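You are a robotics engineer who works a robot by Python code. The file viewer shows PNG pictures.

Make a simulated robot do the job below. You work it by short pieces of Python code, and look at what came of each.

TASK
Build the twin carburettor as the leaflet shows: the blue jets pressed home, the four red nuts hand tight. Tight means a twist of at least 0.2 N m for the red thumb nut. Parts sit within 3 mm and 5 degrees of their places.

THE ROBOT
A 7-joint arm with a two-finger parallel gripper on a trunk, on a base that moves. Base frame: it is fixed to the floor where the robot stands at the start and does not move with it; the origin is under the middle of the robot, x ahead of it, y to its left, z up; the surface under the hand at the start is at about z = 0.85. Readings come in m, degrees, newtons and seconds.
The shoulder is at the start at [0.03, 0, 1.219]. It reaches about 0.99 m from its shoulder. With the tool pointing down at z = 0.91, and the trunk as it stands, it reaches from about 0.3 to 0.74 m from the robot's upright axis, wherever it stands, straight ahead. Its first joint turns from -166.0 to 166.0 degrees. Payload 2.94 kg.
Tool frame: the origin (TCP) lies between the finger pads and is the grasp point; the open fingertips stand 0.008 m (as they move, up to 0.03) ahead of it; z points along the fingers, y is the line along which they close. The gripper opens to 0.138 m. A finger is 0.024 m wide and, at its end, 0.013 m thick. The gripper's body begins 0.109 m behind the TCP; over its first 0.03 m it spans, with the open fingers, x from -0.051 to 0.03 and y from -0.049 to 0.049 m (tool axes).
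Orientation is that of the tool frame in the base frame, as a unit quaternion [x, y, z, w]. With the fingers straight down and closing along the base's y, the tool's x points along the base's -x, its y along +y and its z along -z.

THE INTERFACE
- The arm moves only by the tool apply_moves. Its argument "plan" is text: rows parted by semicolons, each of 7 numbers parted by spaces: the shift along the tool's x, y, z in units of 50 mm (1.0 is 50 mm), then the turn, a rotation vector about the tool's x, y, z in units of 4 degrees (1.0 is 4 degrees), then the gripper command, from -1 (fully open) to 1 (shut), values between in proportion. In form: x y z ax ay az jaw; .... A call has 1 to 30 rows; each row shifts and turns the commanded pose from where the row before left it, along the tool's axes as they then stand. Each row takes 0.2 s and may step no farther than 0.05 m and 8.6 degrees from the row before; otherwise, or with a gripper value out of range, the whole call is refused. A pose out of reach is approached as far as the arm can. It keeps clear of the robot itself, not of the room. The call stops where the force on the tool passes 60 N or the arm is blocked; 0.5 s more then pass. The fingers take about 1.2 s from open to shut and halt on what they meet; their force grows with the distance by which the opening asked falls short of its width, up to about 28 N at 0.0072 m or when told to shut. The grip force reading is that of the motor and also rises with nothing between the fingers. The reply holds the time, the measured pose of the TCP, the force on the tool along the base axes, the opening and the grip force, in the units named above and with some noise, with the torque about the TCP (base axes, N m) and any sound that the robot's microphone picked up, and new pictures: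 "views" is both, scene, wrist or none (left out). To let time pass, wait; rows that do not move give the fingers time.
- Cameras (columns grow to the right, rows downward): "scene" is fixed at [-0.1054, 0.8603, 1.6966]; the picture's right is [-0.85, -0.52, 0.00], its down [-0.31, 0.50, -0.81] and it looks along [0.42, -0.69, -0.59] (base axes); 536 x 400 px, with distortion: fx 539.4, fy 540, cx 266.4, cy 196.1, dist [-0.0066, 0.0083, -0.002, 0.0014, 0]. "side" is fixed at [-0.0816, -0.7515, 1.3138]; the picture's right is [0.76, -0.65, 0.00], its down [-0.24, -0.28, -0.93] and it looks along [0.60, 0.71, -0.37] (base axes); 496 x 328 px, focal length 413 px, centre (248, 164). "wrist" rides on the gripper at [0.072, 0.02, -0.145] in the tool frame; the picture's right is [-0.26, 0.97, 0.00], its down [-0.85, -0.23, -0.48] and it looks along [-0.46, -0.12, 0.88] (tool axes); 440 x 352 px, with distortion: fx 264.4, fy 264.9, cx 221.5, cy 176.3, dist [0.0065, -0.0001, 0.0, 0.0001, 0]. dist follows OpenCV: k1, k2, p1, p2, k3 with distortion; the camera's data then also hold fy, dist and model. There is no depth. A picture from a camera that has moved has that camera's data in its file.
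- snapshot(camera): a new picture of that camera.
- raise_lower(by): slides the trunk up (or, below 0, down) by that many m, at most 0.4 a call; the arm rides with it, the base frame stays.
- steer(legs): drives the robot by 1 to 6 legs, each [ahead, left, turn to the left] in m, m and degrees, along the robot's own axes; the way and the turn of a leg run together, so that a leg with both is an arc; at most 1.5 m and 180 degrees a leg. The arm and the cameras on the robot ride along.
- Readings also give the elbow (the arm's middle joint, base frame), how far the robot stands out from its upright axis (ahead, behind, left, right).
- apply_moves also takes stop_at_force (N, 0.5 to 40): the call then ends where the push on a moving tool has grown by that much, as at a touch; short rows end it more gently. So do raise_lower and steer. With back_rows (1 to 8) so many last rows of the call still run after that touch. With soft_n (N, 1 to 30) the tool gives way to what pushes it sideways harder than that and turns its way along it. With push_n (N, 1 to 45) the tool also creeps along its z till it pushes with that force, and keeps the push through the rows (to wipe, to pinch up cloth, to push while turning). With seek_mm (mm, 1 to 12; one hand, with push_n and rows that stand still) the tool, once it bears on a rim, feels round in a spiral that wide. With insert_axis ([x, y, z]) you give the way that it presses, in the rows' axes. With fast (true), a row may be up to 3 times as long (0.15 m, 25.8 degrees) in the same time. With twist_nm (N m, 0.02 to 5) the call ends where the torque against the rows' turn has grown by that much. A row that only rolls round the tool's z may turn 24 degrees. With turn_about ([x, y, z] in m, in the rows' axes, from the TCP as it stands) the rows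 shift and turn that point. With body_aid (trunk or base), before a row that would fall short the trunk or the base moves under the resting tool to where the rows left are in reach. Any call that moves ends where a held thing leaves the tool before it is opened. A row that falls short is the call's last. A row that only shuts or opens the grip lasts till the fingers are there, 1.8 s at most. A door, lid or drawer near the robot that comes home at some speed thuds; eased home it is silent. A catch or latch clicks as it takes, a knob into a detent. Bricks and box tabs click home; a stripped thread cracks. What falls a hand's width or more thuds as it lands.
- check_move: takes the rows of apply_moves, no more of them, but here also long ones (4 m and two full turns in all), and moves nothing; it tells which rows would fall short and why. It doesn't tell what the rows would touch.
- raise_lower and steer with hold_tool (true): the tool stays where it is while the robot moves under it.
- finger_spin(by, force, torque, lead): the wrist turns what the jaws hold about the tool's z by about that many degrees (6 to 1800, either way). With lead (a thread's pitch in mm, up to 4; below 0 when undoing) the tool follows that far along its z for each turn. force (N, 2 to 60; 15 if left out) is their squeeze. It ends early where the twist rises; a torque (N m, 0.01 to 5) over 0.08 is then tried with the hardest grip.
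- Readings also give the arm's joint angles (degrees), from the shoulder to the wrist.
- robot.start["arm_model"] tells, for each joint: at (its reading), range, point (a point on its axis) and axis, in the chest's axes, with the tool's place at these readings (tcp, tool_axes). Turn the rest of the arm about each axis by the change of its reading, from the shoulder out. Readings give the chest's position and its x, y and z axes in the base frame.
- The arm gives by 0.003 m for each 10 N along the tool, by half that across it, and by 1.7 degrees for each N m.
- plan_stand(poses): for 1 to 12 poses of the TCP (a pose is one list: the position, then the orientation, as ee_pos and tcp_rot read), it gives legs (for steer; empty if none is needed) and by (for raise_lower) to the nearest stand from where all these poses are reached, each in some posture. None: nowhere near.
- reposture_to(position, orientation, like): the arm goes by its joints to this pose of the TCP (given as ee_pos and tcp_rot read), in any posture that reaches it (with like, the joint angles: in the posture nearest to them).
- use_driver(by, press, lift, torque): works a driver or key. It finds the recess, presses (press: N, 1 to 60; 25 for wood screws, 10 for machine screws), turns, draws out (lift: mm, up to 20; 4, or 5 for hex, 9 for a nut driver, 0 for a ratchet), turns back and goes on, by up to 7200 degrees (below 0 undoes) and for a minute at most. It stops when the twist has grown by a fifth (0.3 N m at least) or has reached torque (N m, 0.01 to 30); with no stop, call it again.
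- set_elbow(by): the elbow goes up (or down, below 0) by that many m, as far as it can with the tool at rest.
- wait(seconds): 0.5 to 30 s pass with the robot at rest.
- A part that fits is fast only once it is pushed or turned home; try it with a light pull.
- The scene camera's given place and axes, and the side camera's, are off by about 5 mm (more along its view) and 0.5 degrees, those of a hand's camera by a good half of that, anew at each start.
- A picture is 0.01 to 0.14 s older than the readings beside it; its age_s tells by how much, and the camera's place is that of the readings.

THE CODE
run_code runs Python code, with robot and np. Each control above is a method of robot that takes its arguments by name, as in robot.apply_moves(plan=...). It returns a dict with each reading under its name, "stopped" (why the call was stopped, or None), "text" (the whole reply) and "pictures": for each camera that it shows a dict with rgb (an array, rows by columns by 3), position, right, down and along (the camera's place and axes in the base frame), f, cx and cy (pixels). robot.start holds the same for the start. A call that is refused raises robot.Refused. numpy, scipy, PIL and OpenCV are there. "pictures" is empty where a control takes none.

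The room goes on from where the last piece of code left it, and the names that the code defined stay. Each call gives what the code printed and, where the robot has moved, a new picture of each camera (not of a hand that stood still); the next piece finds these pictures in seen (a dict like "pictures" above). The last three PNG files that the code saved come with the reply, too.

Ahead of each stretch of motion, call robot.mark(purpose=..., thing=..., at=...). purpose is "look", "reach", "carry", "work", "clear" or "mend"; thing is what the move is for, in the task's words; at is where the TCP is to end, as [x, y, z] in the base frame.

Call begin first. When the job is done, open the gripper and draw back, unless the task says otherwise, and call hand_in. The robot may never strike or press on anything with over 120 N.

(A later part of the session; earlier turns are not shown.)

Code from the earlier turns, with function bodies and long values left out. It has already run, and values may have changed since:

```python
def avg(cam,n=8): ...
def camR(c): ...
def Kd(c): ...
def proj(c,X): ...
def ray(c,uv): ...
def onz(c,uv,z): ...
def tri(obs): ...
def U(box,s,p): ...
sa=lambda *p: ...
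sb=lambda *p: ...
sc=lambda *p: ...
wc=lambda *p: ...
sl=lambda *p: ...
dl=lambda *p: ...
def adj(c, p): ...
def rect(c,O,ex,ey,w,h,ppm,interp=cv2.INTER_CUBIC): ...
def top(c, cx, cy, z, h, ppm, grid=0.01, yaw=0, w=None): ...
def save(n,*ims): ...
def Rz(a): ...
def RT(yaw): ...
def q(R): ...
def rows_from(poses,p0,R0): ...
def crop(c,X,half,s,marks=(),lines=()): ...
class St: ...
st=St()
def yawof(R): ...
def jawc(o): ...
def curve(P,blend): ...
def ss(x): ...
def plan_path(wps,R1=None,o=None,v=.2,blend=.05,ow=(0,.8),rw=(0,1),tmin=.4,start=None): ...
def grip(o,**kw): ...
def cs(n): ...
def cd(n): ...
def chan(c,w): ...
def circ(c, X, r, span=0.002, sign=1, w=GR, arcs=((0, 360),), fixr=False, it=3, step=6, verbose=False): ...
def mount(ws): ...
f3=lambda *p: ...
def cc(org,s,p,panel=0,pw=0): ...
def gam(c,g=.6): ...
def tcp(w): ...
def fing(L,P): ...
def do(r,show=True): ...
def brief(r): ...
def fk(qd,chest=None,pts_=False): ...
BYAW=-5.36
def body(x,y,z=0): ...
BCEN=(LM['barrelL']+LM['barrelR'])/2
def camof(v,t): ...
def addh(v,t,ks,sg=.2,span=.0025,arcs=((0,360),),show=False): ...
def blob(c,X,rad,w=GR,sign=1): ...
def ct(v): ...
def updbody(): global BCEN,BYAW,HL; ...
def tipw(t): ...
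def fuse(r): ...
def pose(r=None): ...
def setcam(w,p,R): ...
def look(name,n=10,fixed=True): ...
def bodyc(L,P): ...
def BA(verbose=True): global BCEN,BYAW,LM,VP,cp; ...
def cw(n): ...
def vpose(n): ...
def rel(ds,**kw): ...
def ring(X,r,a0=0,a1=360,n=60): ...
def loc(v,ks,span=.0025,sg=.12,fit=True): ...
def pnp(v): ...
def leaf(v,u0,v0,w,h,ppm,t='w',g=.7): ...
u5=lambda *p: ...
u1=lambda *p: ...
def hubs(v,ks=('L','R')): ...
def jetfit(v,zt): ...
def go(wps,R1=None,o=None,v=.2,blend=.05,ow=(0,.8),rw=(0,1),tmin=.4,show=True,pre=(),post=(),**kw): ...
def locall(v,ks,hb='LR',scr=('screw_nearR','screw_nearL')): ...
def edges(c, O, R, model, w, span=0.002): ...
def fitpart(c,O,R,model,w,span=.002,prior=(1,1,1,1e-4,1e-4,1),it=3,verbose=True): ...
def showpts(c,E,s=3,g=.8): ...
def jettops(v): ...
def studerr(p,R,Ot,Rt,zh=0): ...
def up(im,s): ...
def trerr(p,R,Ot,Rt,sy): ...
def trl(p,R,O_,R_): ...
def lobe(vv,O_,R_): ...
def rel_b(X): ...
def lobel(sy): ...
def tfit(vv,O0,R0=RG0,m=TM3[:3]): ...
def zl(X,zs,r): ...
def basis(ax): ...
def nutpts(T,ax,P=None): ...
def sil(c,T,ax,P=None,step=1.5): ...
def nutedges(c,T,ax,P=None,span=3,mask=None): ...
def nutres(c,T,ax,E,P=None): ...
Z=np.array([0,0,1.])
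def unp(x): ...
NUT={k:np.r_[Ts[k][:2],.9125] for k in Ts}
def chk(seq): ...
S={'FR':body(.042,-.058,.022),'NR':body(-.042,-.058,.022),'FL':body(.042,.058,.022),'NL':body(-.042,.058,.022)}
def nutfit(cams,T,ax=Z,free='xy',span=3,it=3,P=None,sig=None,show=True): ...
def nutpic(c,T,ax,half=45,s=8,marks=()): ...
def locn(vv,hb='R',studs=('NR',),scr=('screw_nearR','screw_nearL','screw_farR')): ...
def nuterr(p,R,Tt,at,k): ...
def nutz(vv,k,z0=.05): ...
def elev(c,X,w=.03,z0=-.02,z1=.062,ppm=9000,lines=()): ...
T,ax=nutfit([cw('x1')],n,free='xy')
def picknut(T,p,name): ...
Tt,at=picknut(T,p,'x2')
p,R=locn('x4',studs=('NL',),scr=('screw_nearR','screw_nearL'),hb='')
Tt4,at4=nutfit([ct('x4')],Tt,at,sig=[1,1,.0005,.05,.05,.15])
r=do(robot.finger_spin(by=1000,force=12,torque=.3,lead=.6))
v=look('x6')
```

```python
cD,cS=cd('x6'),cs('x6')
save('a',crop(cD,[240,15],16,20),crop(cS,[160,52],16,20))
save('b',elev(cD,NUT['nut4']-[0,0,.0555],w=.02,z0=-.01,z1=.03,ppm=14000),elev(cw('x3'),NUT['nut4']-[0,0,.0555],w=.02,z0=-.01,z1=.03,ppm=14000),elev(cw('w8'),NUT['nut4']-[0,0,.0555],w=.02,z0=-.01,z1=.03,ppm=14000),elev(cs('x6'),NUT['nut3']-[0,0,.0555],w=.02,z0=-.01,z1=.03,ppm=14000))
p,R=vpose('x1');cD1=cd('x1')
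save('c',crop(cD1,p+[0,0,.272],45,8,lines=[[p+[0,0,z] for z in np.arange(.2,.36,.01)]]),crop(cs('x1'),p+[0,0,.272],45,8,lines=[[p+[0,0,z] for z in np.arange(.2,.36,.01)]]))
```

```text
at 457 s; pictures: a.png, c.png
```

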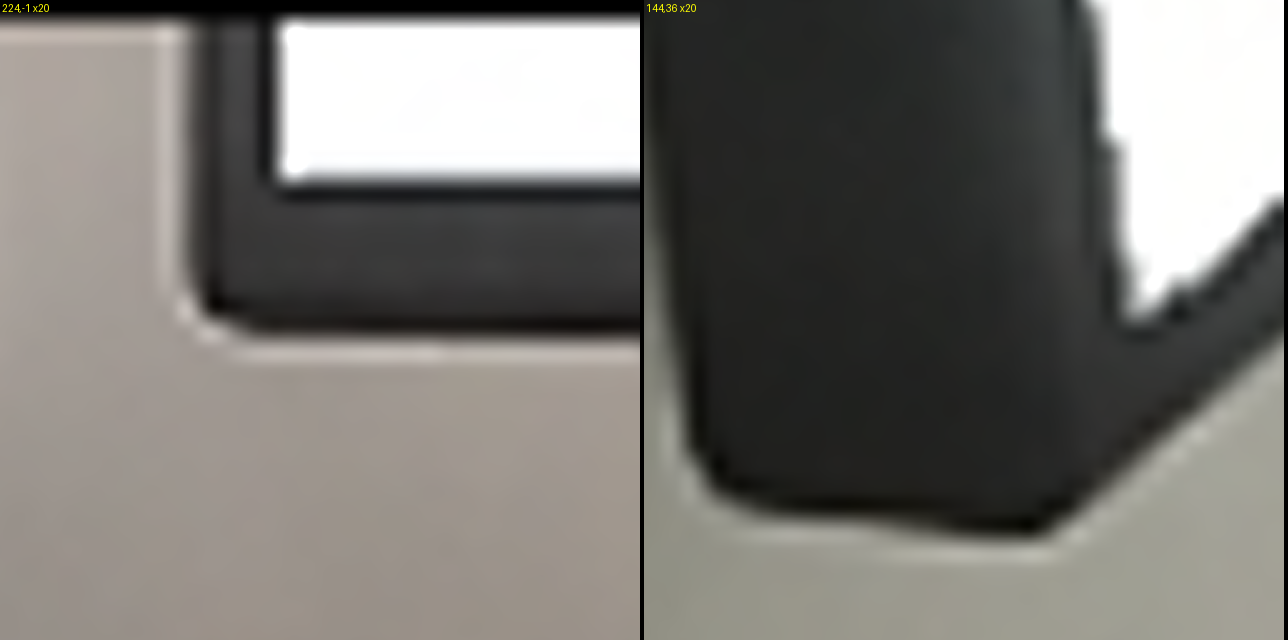

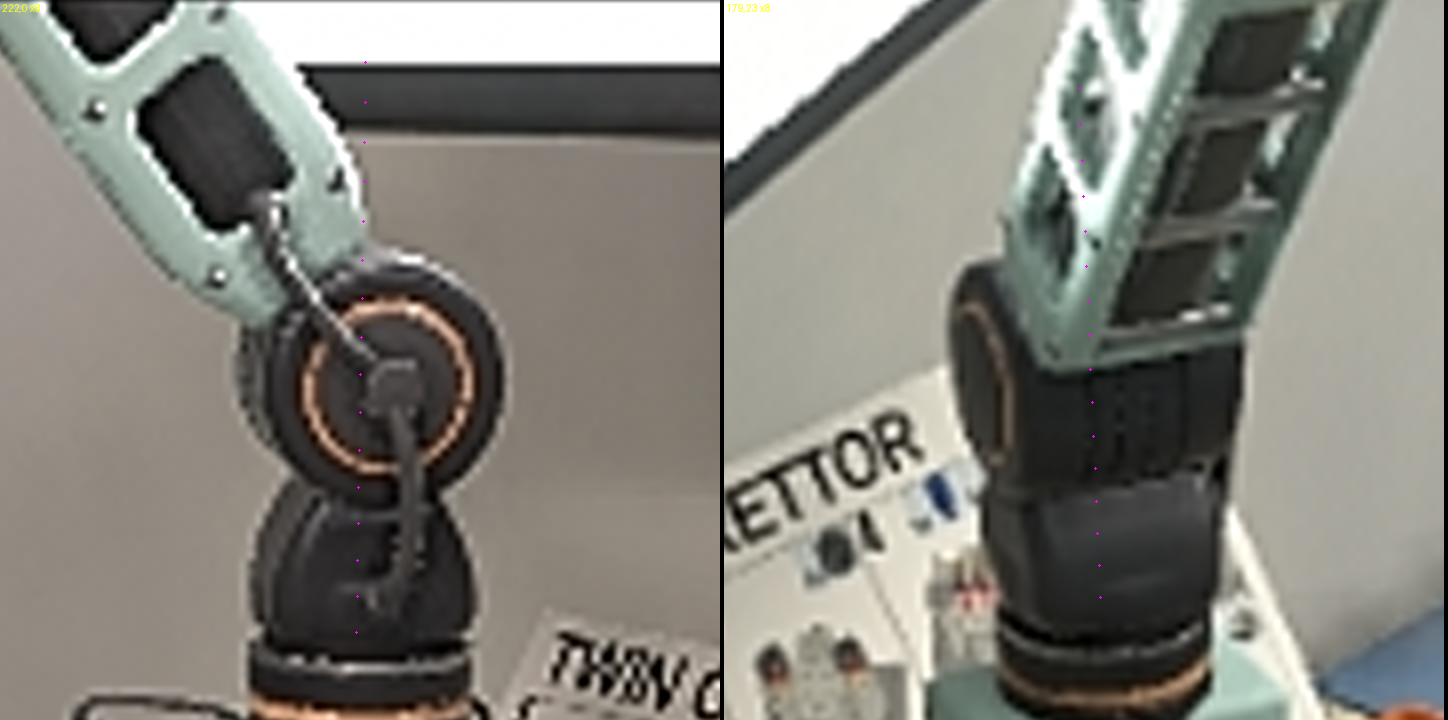

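```python
Xm,e=tri([(cD,[237.4,7.9]),(cS,[167.9,51.9])]);print(Xm,e)
vq=ray(cD,np.array([237.4,15.5]));t=np.linalg.norm(Xm[:2]-cD['position'][:2])/np.linalg.norm(vq[:2]);print('edge',cD['position']+vq*t)
print('right end',onz(cS,np.array([225.,6.]),Xm[2]))
pg=NUT['nut4']-[0,0,.0555]
save('d',elev(cD,pg,w=.015,z0=-.01,z1=.03,ppm=10000),elev(cw('x3'),pg,w=.015,z0=-.01,z1=.03,ppm=10000),elev(cw('w8'),pg,w=.015,z0=-.01,z1=.03,ppm=10000),elev(cS,NUT['nut3']-[0,0,.0555],w=.015,z0=-.01,z1=.03,ppm=10000))
save('e',top(cw('w8'),BCEN[0],BCEN[1],BCEN[2]+.0275,.11,3500,yaw=BYAW,w=.06))
```

```text
[0.5967 0.0761 1.2967] [array([ 0.1, -0.4]), array([0.1, 0.5])]
edge [0.5963 0.0764 1.2785]
right end [ 0.673  -0.2347  1.2967]
at 457 s; pictures: d.png, e.png
```

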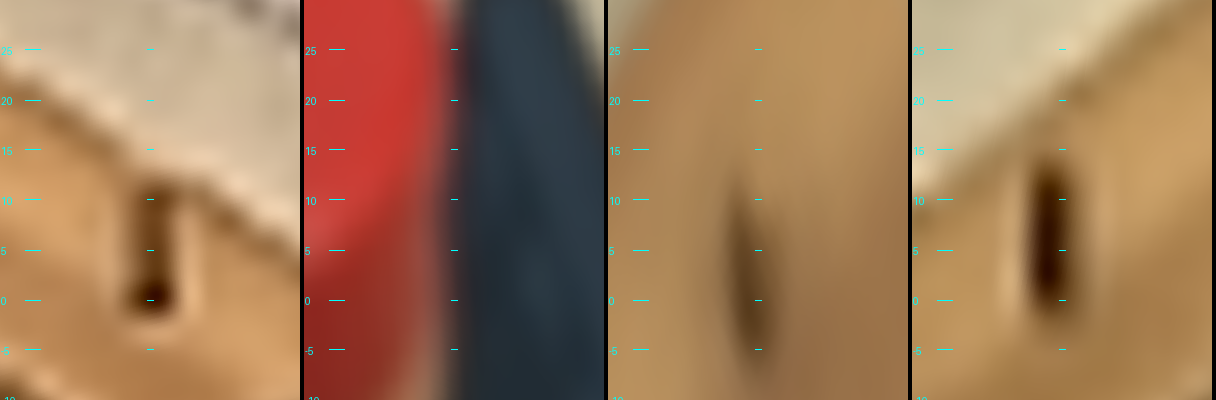

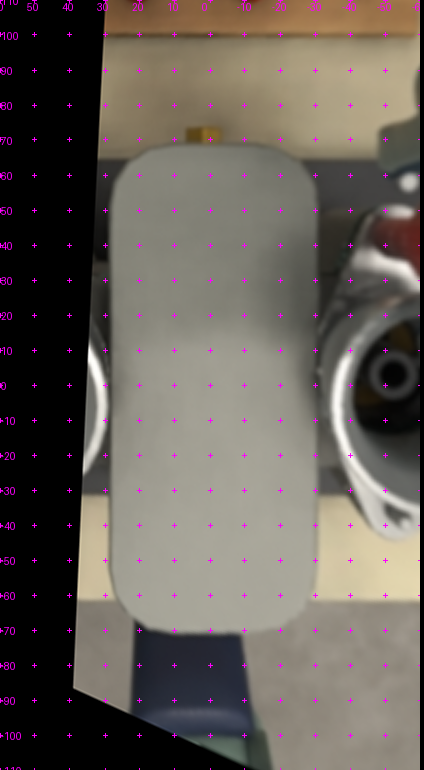

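```python
n=NUT['nut2']
robot.mark(purpose='reach',thing='red thumb nut',at=[float(n[0]),float(n[1]),.928])
r=go([[st.cP[0],st.cP[1],1.048],[.49,-.032,1.045],[.545,-.019,.98],[n[0],n[1],.957],[n[0],n[1],.9275]],R1=-30,o=.0375,v=.2,rw=(.1,.8),blend=.02)
v=look('y1')
T,ax=nutfit([cw('y1')],n,free='xy')
p,R=pose();print('in tool',np.round(R.T@(T-p)*1000,1))
save('a',nutpic(cw('y1'),T,ax),up(v['w']['rgb'],2))
save('b',elev(cd('y1'),S['NR'],w=.03),elev(cs('y1'),S['NR'],w=.03))
```

```text
Traceback (most recent call last):
  File "code141", line 3, in <module>
    r=go([[st.cP[0],st.cP[1],1.048],[.49,-.032,1.045],[.545,-.019,.98],[n[0],n[1],.957],[n[0],n[1],.9275]],R1=-30,o=.0375,v=.2,rw=(.1,.8),blend=.02)
  File "code66", line 7, in go
    assert len(poses)<=30,len(poses)
           ^^^^^^^^^^^^^^
AssertionError: 34
at 457 s; pictures: none, as the robot has not moved
```

```python
r=go([[st.cP[0],st.cP[1],1.048],[.49,-.032,1.045],[.545,-.019,.983],[n[0],n[1],.957],[n[0],n[1],.9275]],R1=-50,o=.0375,v=.2,rw=(.03,.88),blend=.02)
v=look('y1')
T,ax=nutfit([cw('y1')],n,free='xy')
p,R=pose();print('in tool',np.round(R.T@(T-p)*1000,1))
save('a',nutpic(cw('y1'),T,ax),up(v['w']['rgb'],2))
save('b',elev(cd('y1'),S['NR'],w=.03),elev(cs('y1'),S['NR'],w=.03))
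```

```text
t461.8 p [ 0.5641 -0.0171  0.9275] (ee[ 0.6 -0.2  0.2]) yaw -50.07 lean [ 0.02 -0.19] F [-0.3, 0.3, -0.2] T [0.02, 0.01, 0.03] open 0.0372 ff 0.1 | stopped: None
   meas-cmd [-2.2 -1.1  0. ] [-0.19 -0.02 -0.07]
nut top [565.5 -17.1 912.5] axis [-0. -0.] dil -0.29 rms 0.77 [[34, 0]]
in tool [-0.8  1.1 15. ]
at 462 s; pictures: scene, wrist, side, a.png, b.png
```

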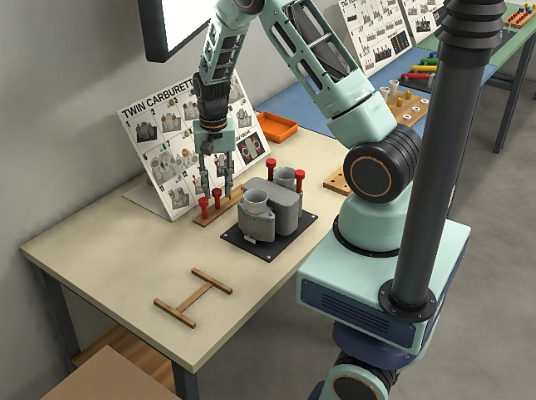

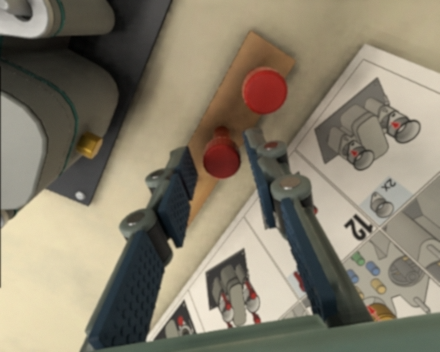

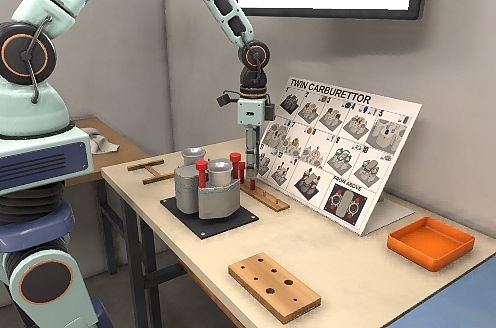

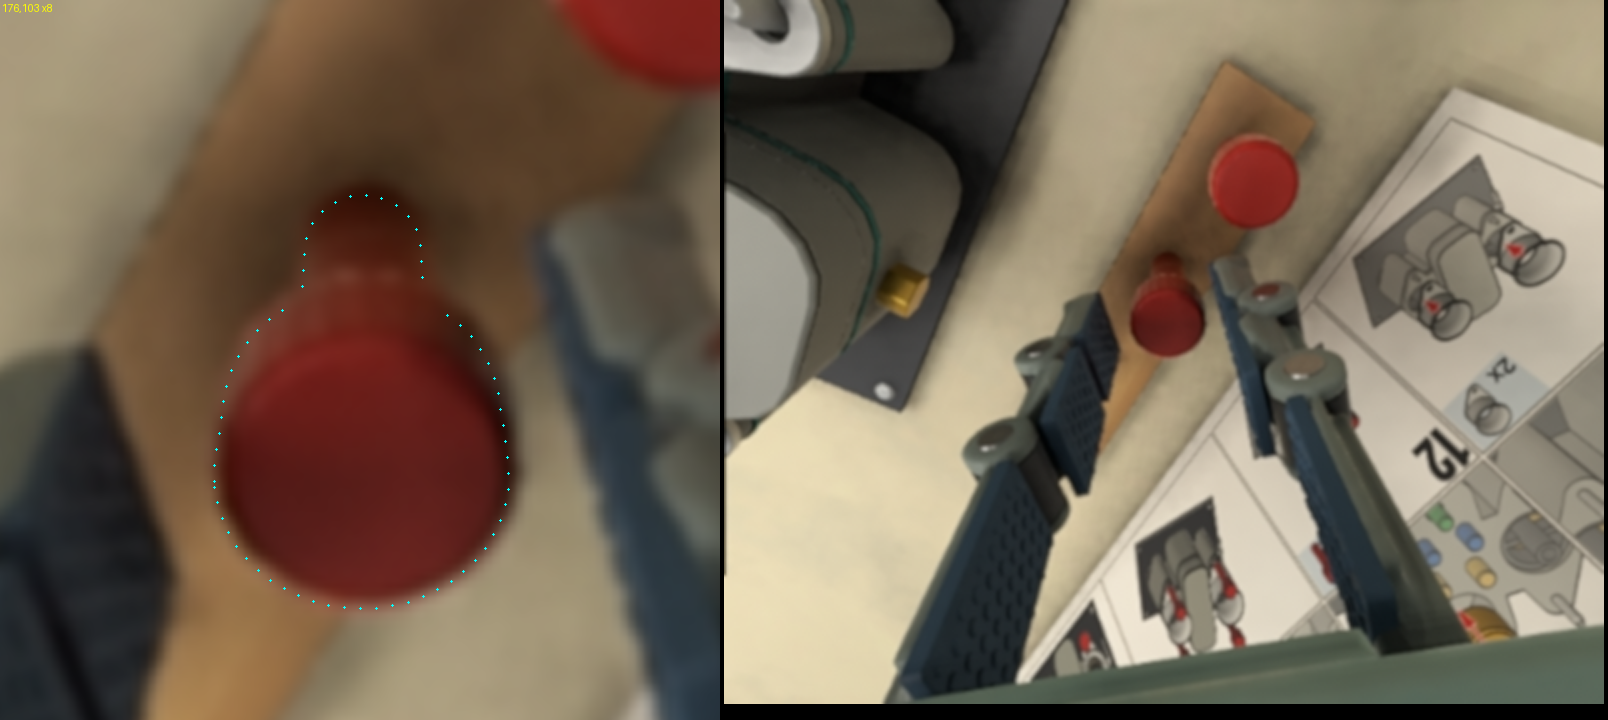

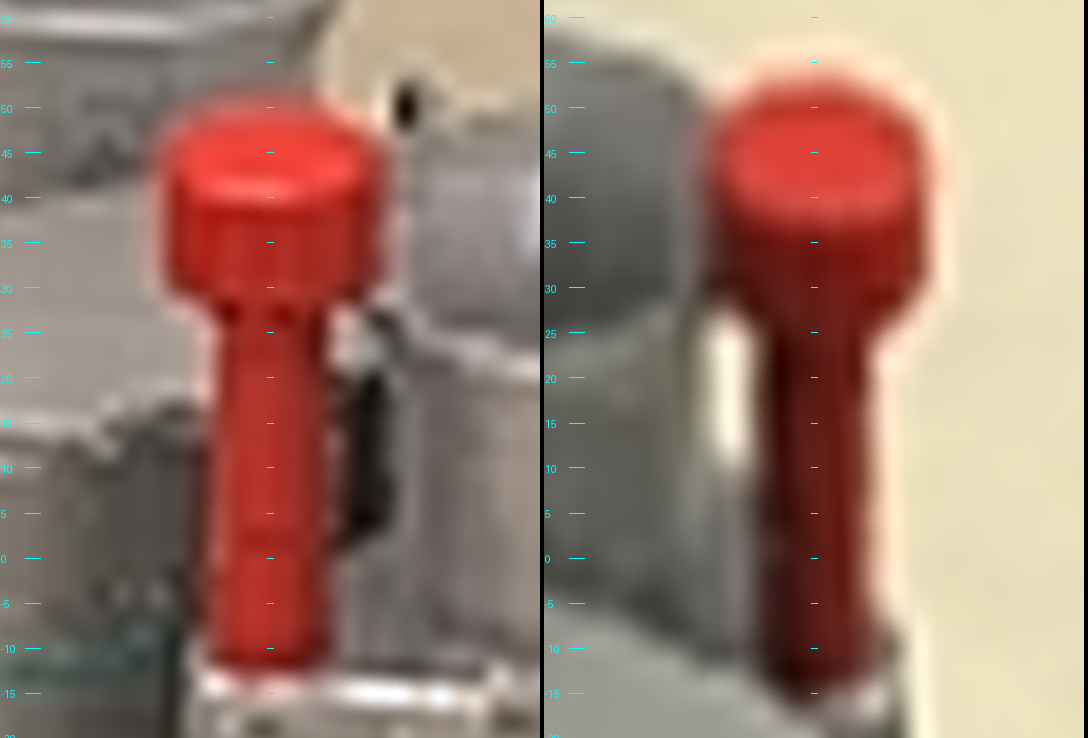

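```python
r=rel([st.cR@[0,.001,0]],o=.016,ow=(0,.01),tmin=.2,post=[.016]*4)
look('y2');Tt,at=nutfit([ct('y2')],[0,0,.015],-Z,sig=[1,1,.001,.02,.02,.15])
assert abs(st.r['opening']-.0245)<.002 and abs(Tt[0])<.003
yw=15
tgt=S['NL']-RT(yw)@np.array([Tt[0],0,0]);tgt[2]=1.032
robot.mark(purpose='carry',thing='red thumb nut',at=[float(tgt[0]),float(tgt[1]),1.02])
r=go([[st.cP[0],st.cP[1],.96],[.54,-.012,.995],[.505,-.002,1.064],[tgt[0],tgt[1],1.064],tgt],R1=yw,rw=(.1,.9),v=.15,blend=.018)
v=look('y3')
p,R=locn('y3',studs=('FL',),scr=('screw_nearR','screw_nearL'),hb='')
Tt3,at3=nutfit([ct('y3')],Tt,at,sig=[1,1,.0005,.05,.05,.15]);nuterr(p,R,Tt3,at3,'NL');nuterr(p,R,Tt,at,'NL')
save('a',nutpic(ct('y2'),Tt,at),nutpic(cw('y3'),p+R@Tt3,R@at3,marks=[S['NL'],S['NL']-[0,0,.011]]))
save('b',elev(cd('y3'),S['NL'],w=.025),elev(cs('y3'),S['NL'],w=.025))
```

```text
t462.9 p [ 0.5651 -0.0167  0.9279] (ee[0.2 0.3 0.4]) yaw -50.12 lean [ 0.07 -0.18] F [0.3, 0.4, 0.4] T [-0.04, 0.01, 0.01] open 0.0252 ff 27.5 | stopped: None
   > mean force: [-0.11, -0.36, 0.52]
   meas-cmd [-2.  -1.4  0.4] [-0.18 -0.07 -0.12]
nut top [ 0.8  0.7 13.2] axis [ 0.5 -6.6] dil 0.41 rms 0.85 [[19, 0]]
t467.2 p [0.3792 0.0355 1.0339] (ee[-0.2  0.3  1.1]) yaw 14.88 lean [-0.18 -0.14] F [-0.3, -0.7, -0.4] T [-0.04, -0.01, -0.01] open 0.0252 ff 27.0 | stopped: None
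   meas-cmd [0.  0.6 1.9] [-0.14  0.18 -0.12]
stud FL [2.  4.7] | screw_nearR [-0.   0.7] | screw_nearL [-0.2  0.6] | 

pnp cost 0.4 tcp [0.3787 0.0357 1.0338] vis-read [-0.49  0.13 -0.06] vis-cmd [-0.49  0.74  1.84] lean [-0.24 -0.12]
nut top [ 0.2 -0.4 13. ] axis [-0.7 -2.2] dil 0.36 rms 0.30 [[25, 24]]
bottom-stud [-1.3  2.3 10. ] top [ 0.1  0.5 65.4] tcp [ 0.3  1.  78.4]
bottom-stud [-2.2  7.5 10.1] top [-0.7  1.4 65.2] tcp [ 0.3  1.  78.4]
at 467 s; pictures: scene, wrist, side, a.png, b.png
```

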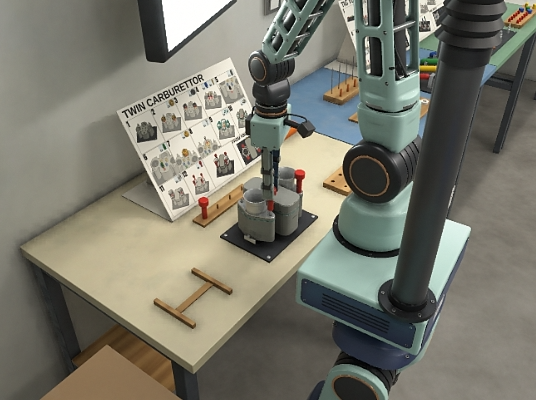

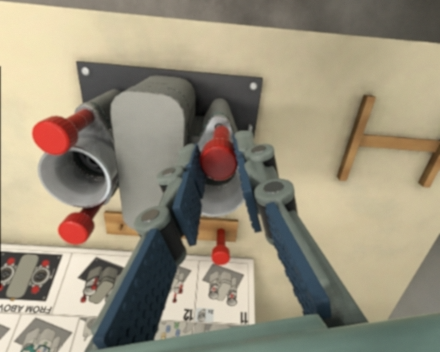

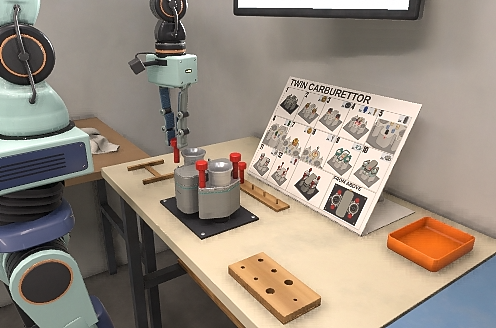

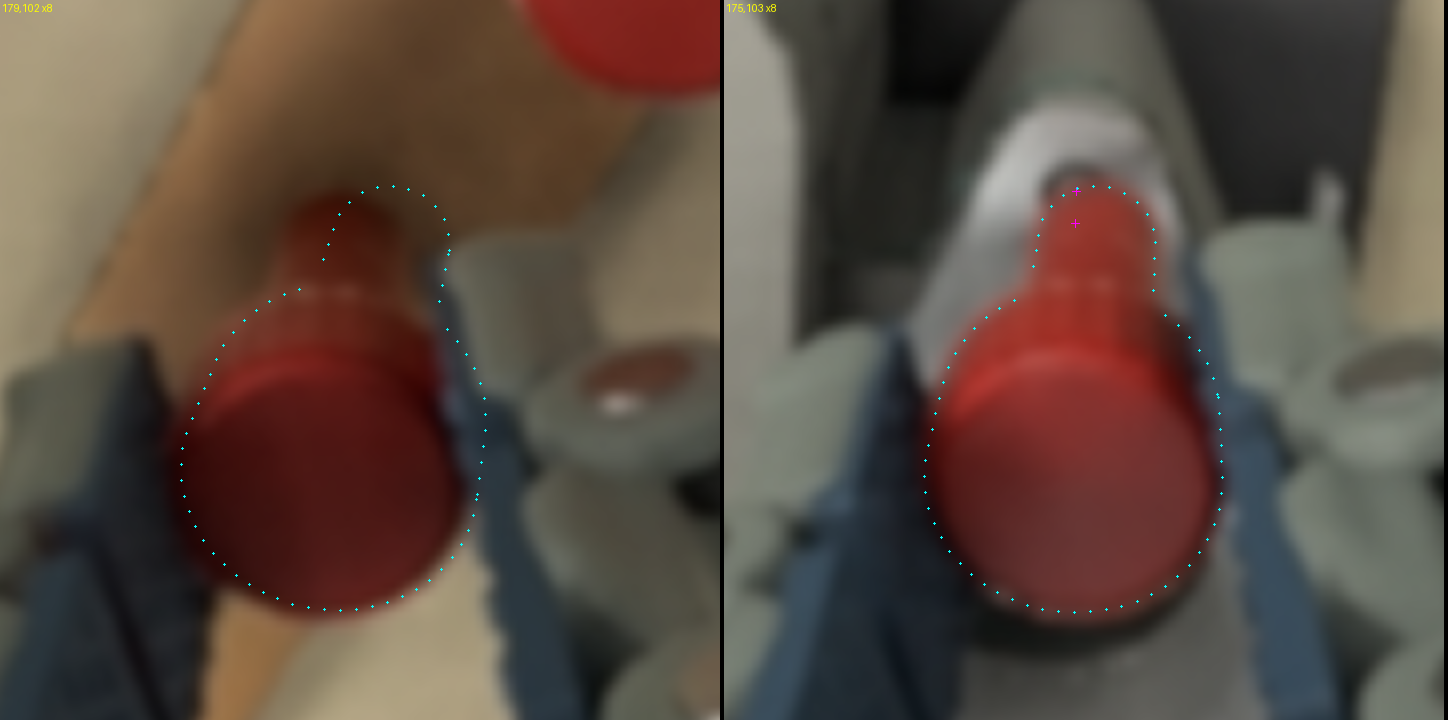

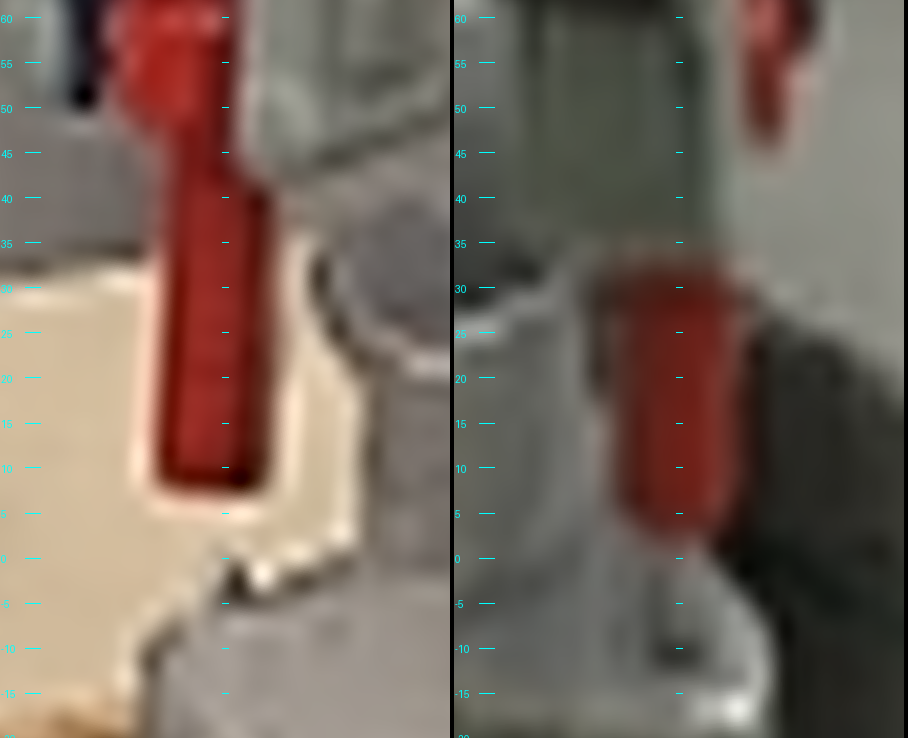

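```python
r=rel([[.0011,-.0019,-.003],[.0011,-.0019,-.021]],v=.015,tmin=1.4,blend=.002,stop_at_force=4)
v=look('y4')
p,R=locn('y4',studs=(),scr=('screw_nearR','screw_nearL'),hb='')
Tt4,at4=nutfit([ct('y4')],Tt3,at3,sig=[1,1,.0005,.05,.05,.15]);nuterr(p,R,Tt4,at4,'NL')
save('b',elev(cd('y4'),S['NL'],w=.025),elev(cs('y4'),S['NL'],w=.025),nutpic(ct('y4'),Tt4,at4))
```

```text
t469.4 p [0.3777 0.0347 1.0186] (ee[-0.3  0.4  0.1]) yaw 14.80 lean [0.07 0.12] F [-0.5, 2.7, -0.3] T [-0.01, 0.0, -0.02] open 0.0247 ff 27.0 | stopped: stopped in row 9: the force on the tool changed by as much as was asked; the commanded pose now lies on the row's line, as far along as the tool got
   > stopped in row 9: the force on the tool changed by as much as was asked; the commanded pose now lies on the row's line, as far along as the tool got
   meas-cmd [-2.6  1.7  0. ] [ 0.12 -0.07 -0.19]
screw_nearR [-0.2 -0.8] | screw_nearL [-0.2 -0.6] | 

pnp cost 0.4 tcp [0.3781 0.0349 1.0188] vis-read [0.45 0.12 0.22] vis-cmd [-2.2   1.83  0.22] lean [0.13 0.13]
nut top [-0.  -0.  12.8] axis [-0.6 -0.1] dil 0.41 rms 0.30 [[22, 22]]
bottom-stud [-0.6  0.2 -4.9] top [-0.2  0.2 50.6] tcp [-0.3  0.1 63.4]
at 469 s; pictures: scene, wrist, side, b.png
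```

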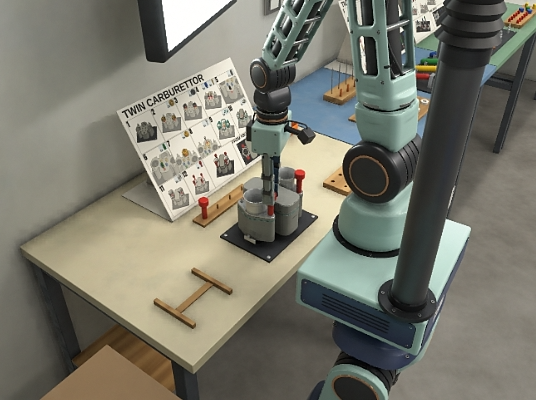

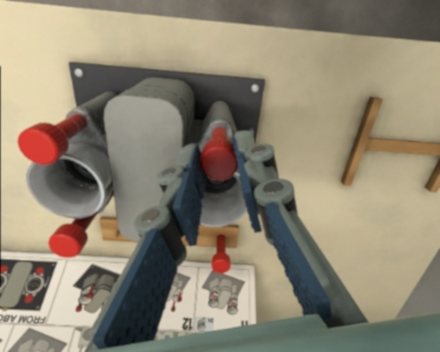

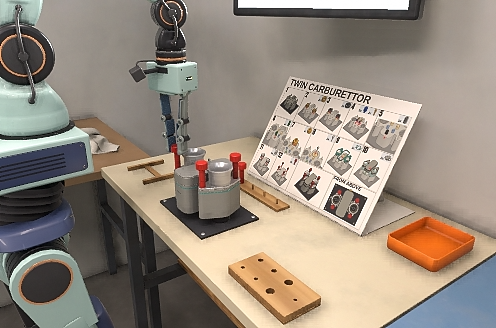

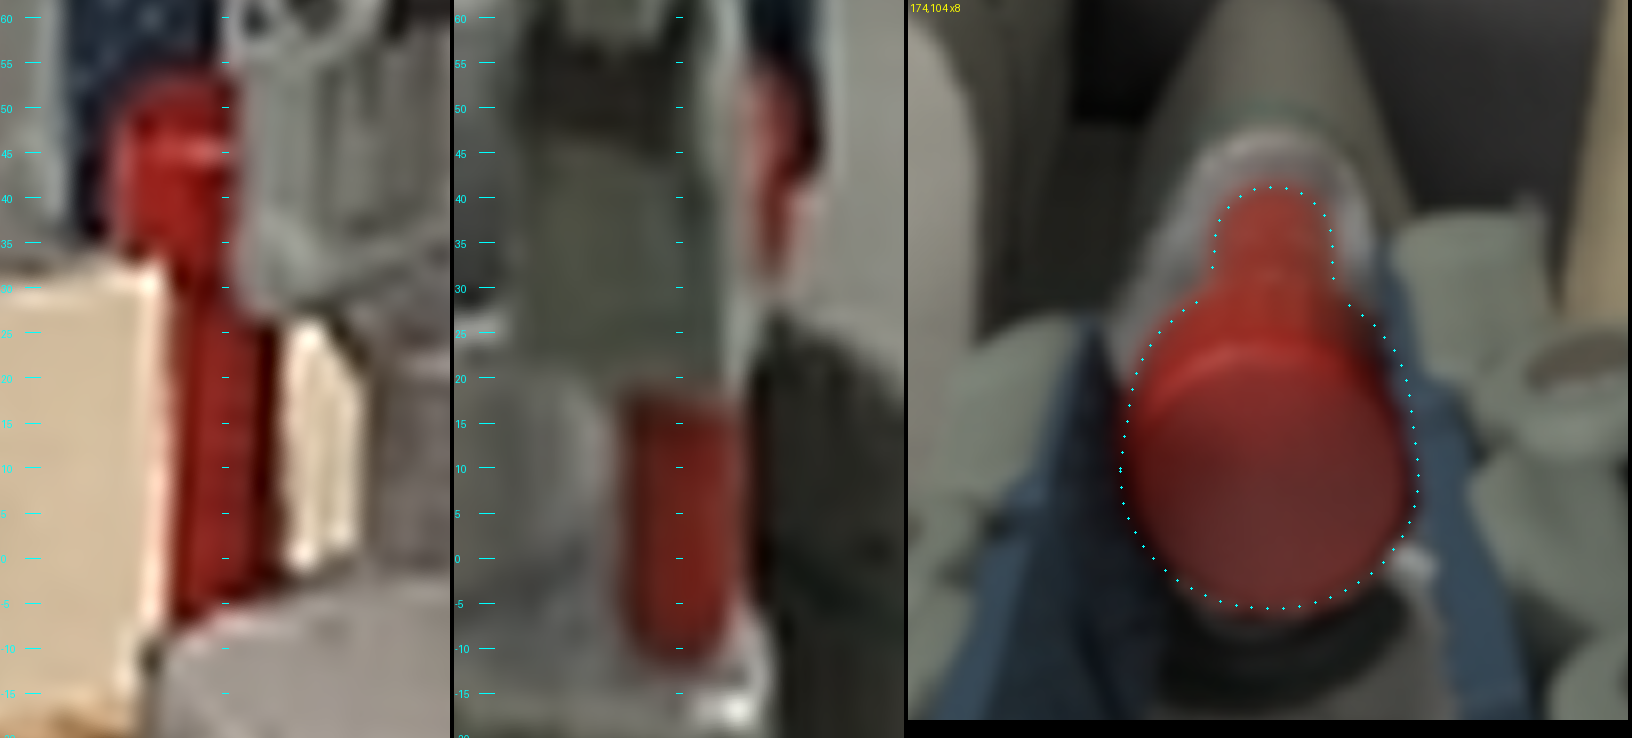

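```python
robot.mark(purpose='work',thing='red thumb nut',at=[float(S['NL'][0]),float(S['NL'][1]),1.013])
r=rel([[-.0014,.0014,0]],tmin=.2)
r=do(robot.finger_spin(by=1700,force=12,torque=.3,lead=.4));print(r['text'])
st.cP,st.cR=pose();st.jaw=r['opening']
v=look('y5')
save('b',elev(cd('y4'),S['NL'],w=.025),elev(cd('y5'),S['NL'],w=.025),elev(cs('y5'),S['NL'],w=.025),elev(cs('y5'),S['NR'],w=.025))
```

```text
t469.9 p [0.3775 0.0347 1.0185] (ee[-0.2  0.4  0.2]) yaw 14.80 lean [0.12 0.11] F [1.8, 2.3, -1.4] T [0.01, 0.07, 0.0] open 0.0247 ff 26.0 | stopped: None
   meas-cmd [-1.4  0.3 -0. ] [ 0.11 -0.12 -0.2 ]
t528.9 p [0.3787 0.0357 1.0142] (ee[-0.  -0.   0.4]) yaw 124.85 lean [0.14 0.23] F [-0.8, -0.6, -0.2] T [0.0, -0.02, 0.0] open 0.0373 ff 0.1 | stopped: None
   > mean force: [-0.28, -0.03, -0.63]
   > fingers rolled: 1150.0
   > strokes: 7
time_s: 528.9
ee_pos: [0.3787, 0.0357, 1.0146]
tcp_rot: [0.886, -0.463, 0.0, -0.002]
force: [-0.8, -0.6, -0.2]
mean force: [-0.28, -0.03, -0.63]
torque: [0.0, -0.02, 0.0]
opening: 0.0373
finger_force: 0.1
joint angles: [-53.8, 29.0, -79.8, 143.4, 46.9, 41.3, 171.8]
elbow: [0.2447, 0.2421, 1.536]
trunk travel left (down, up): [-0.443, 0.011]
robot x, y, heading: [0.0836, 0.1182, 0.1]
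stands out: [0.354, 0.283, 0.283, 0.283]
chest position: [0.0802, 0.119, 1.2228]
chest axes: [[1.0, -0.0017, 0.0], [0.0017, 1.0, 0.0], [0.0, 0.0, 1.0]]
fingers rolled: 1150.0
strokes: 7
at 529 s; pictures: scene, wrist, side, b.png
```

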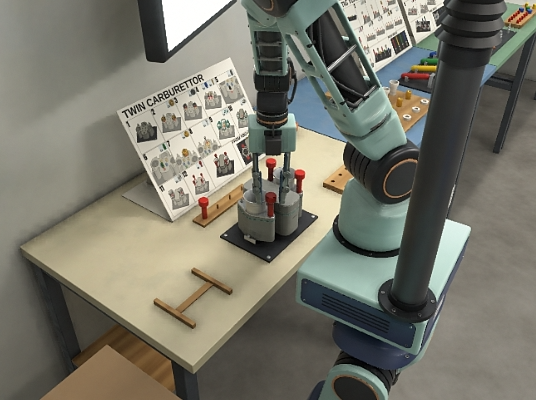

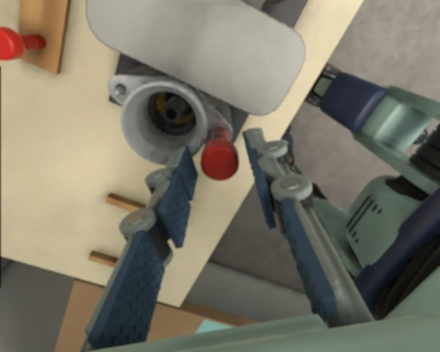

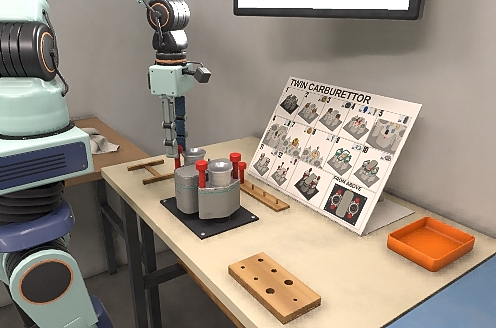

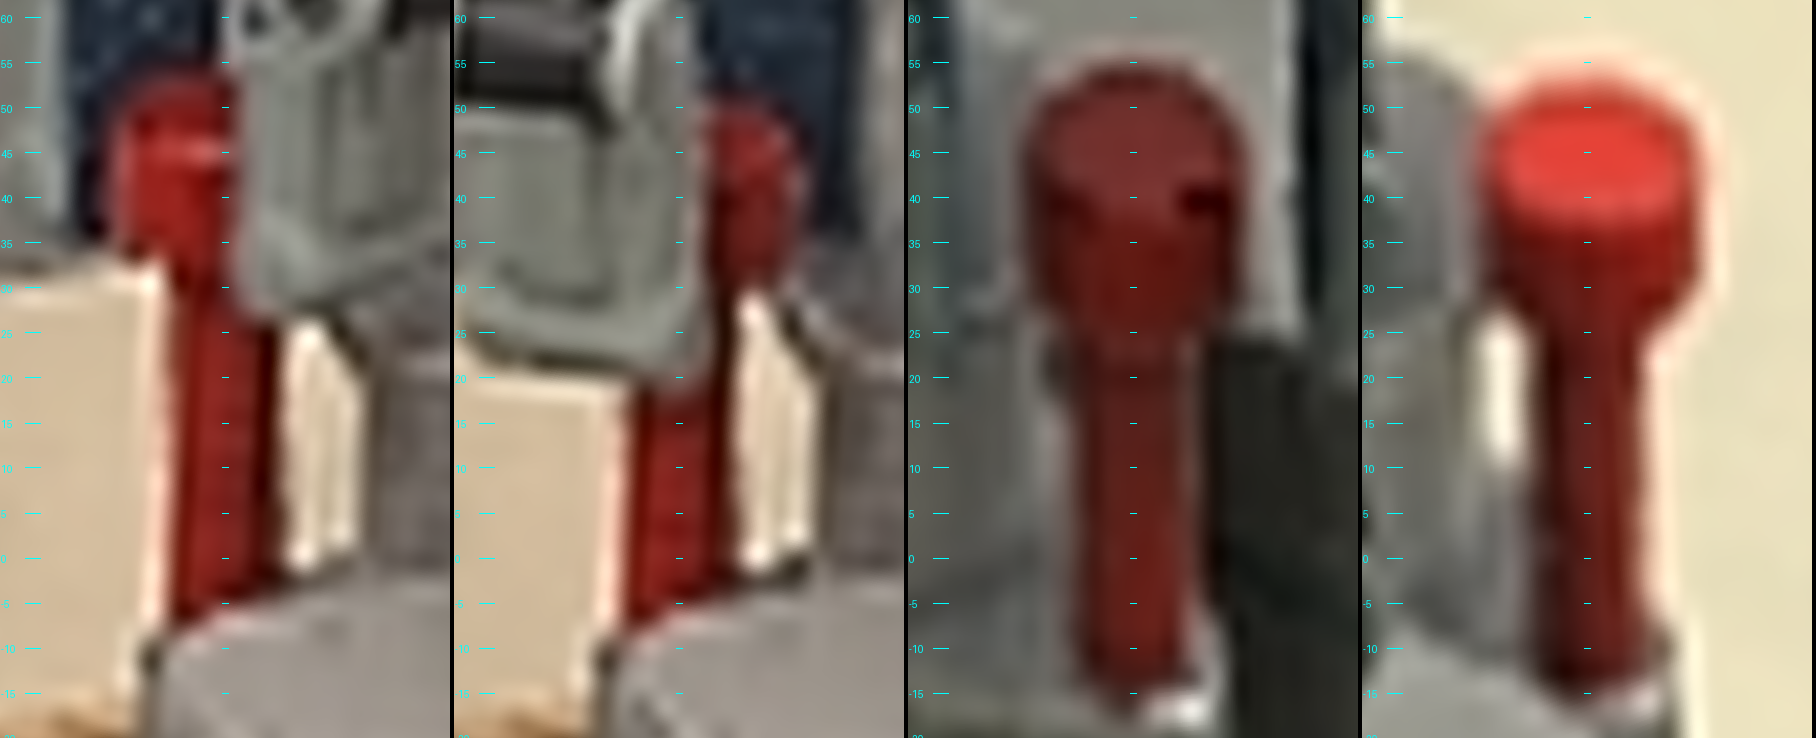

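```python
r=do(robot.finger_spin(by=600,force=12,torque=.3,lead=.2));print(r['text'])
st.cP,st.cR=pose();st.jaw=r['opening']
v=look('y6')
save('b',elev(cd('y5'),S['NL'],w=.025),elev(cd('y6'),S['NL'],w=.025),elev(cs('y5'),S['NL'],w=.025),elev(cs('y6'),S['NL'],w=.025))
```

```text
t566.9 p [0.3782 0.0345 1.0123] (ee[ 0.5 -0.2  0.4]) yaw -147.62 lean [-0.18  0.03] F [0.4, -0.1, 0.0] T [0.01, -0.02, -0.01] open 0.0373 ff 0.1 | stopped: the twist at the wrist rose to the torque asked for
   > mean force: [-0.14, -0.05, 0.1]
   > fingers rolled: 311.0
   > strokes: 5
   > stopped: the twist at the wrist rose to the torque asked for
time_s: 566.9
ee_pos: [0.3787, 0.0343, 1.0127]
tcp_rot: [0.961, 0.278, -0.001, -0.001]
force: [0.4, -0.1, 0.0]
mean force: [-0.14, -0.05, 0.1]
torque: [0.01, -0.02, -0.01]
opening: 0.0373
finger_force: 0.1
joint angles: [-33.8, 13.0, -54.1, 143.3, 20.9, 30.8, 109.8]
elbow: [0.2098, 0.1536, 1.5672]
trunk travel left (down, up): [-0.443, 0.01]
robot x, y, heading: [0.0836, 0.1182, 0.1]
stands out: [0.392, 0.283, 0.283, 0.283]
chest position: [0.0802, 0.119, 1.2228]
chest axes: [[1.0, -0.0017, 0.0], [0.0017, 1.0, 0.0], [0.0, 0.0, 1.0]]
fingers rolled: 311.0
strokes: 5
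stopped: the twist at the wrist rose to the torque asked for
at 567 s; pictures: scene, wrist, side, b.png
```

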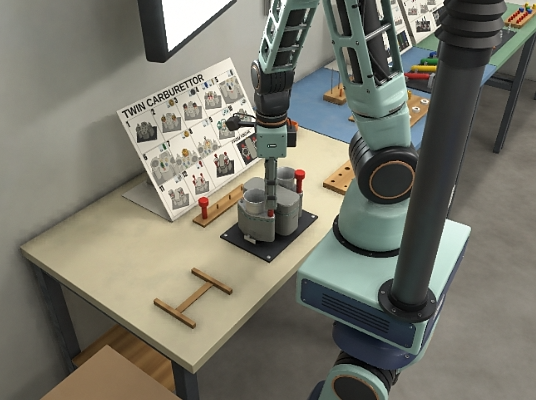

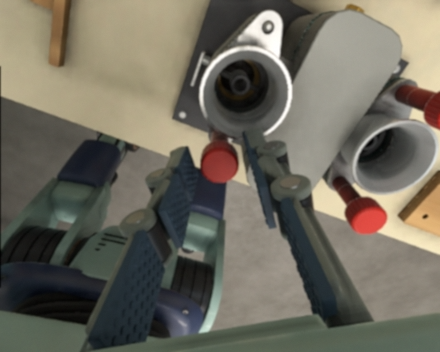

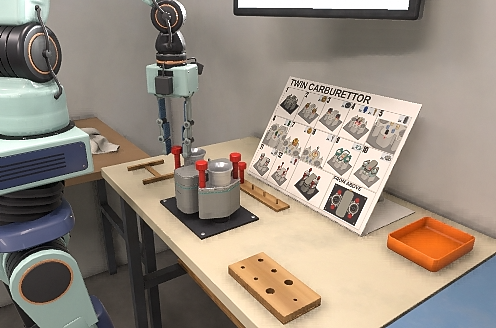

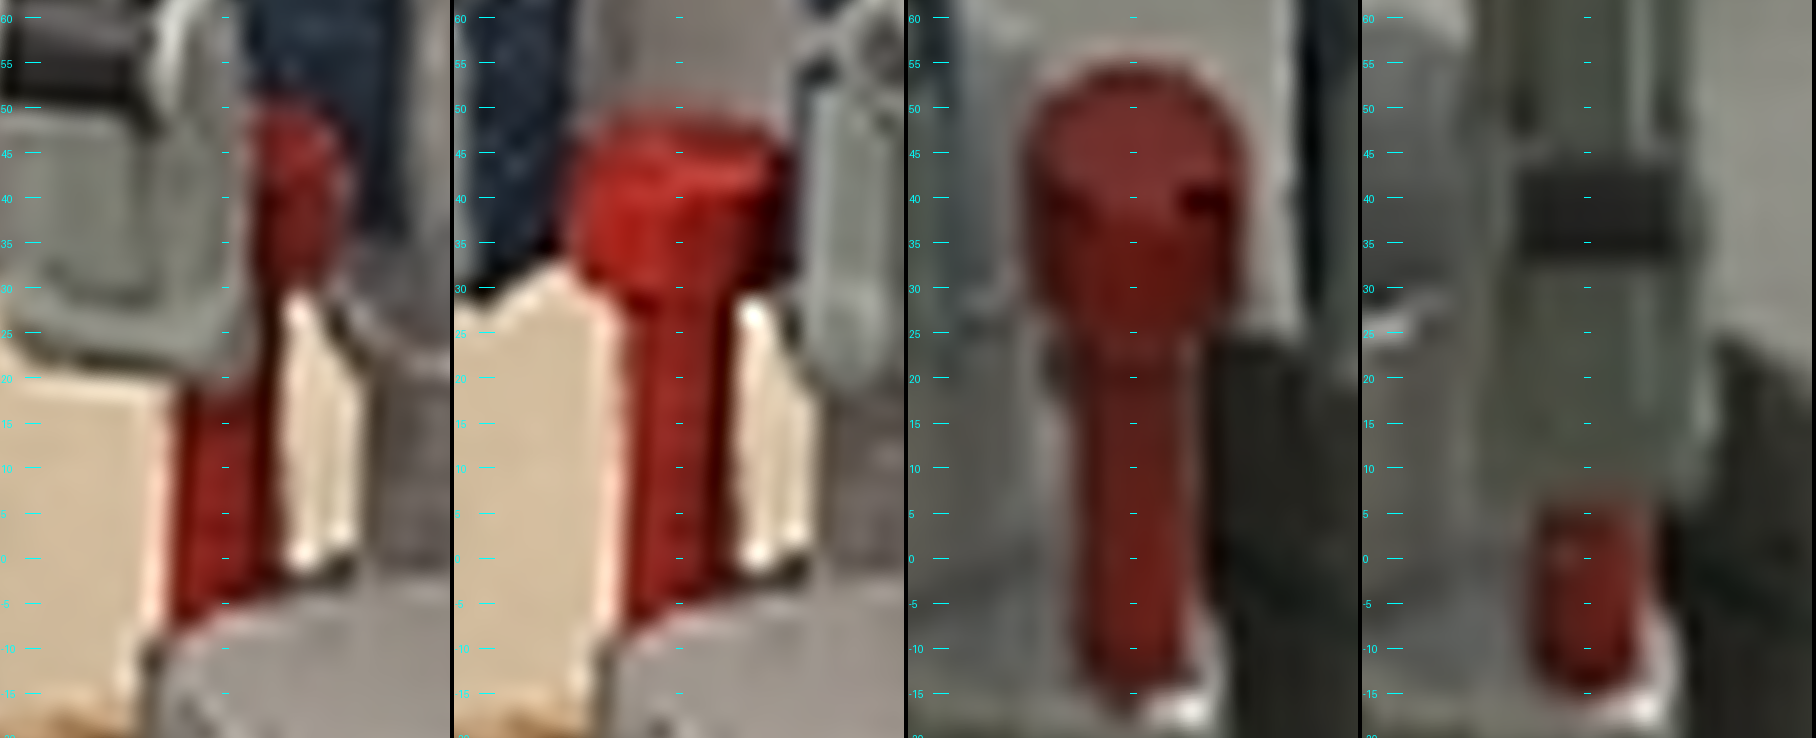

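```python
n=NUT['nut1']
robot.mark(purpose='reach',thing='red thumb nut',at=[float(n[0]),float(n[1]),.928])
r=go([[st.cP[0],st.cP[1],1.048],[.485,.034,1.04],[.538,n[1],.972],[n[0]+.001,n[1],.954],[n[0]+.001,n[1],.928]],R1=-58,o=.0375,v=.2,rw=(.03,.88),blend=.016)
v=look('z1')
T,ax=nutfit([cw('z1')],n,free='xy')
p,R=pose();print('in tool',np.round(R.T@(T-p)*1000,1))
Xc,rr,E=circ(ct('z1'),[0,0,(p-T)[2]],.012,.003,-1,(1,-1,0),arcs=((100,260),));print(Xc,rr)
save('a',nutpic(cw('z1'),T,ax),up(v['w']['rgb'],2))
save('b',elev(cd('z1'),S['NL'],w=.03),elev(cs('z1'),S['NL'],w=.03))
```

```text
t572.0 p [0.5732 0.0343 0.9279] (ee[-0.1 -0.3  0.5]) yaw -57.84 lean [0.09 0.07] F [0.6, 0.5, -0.2] T [0.03, 0.0, 0.01] open 0.0373 ff 0.1 | stopped: None
   meas-cmd [ 1.2  0.4 -0.1] [ 0.07 -0.09  0.16]
nut top [570.5  33.2 912.5] axis [-0. -0.] dil 0.13 rms 0.53 [[34, 3]]
in tool [ 0.5 -2.9 15.4]
[ 0.001  -0.0027  0.0154] 0.012057980621379612
at 572 s; pictures: scene, wrist, side, a.png, b.png
```

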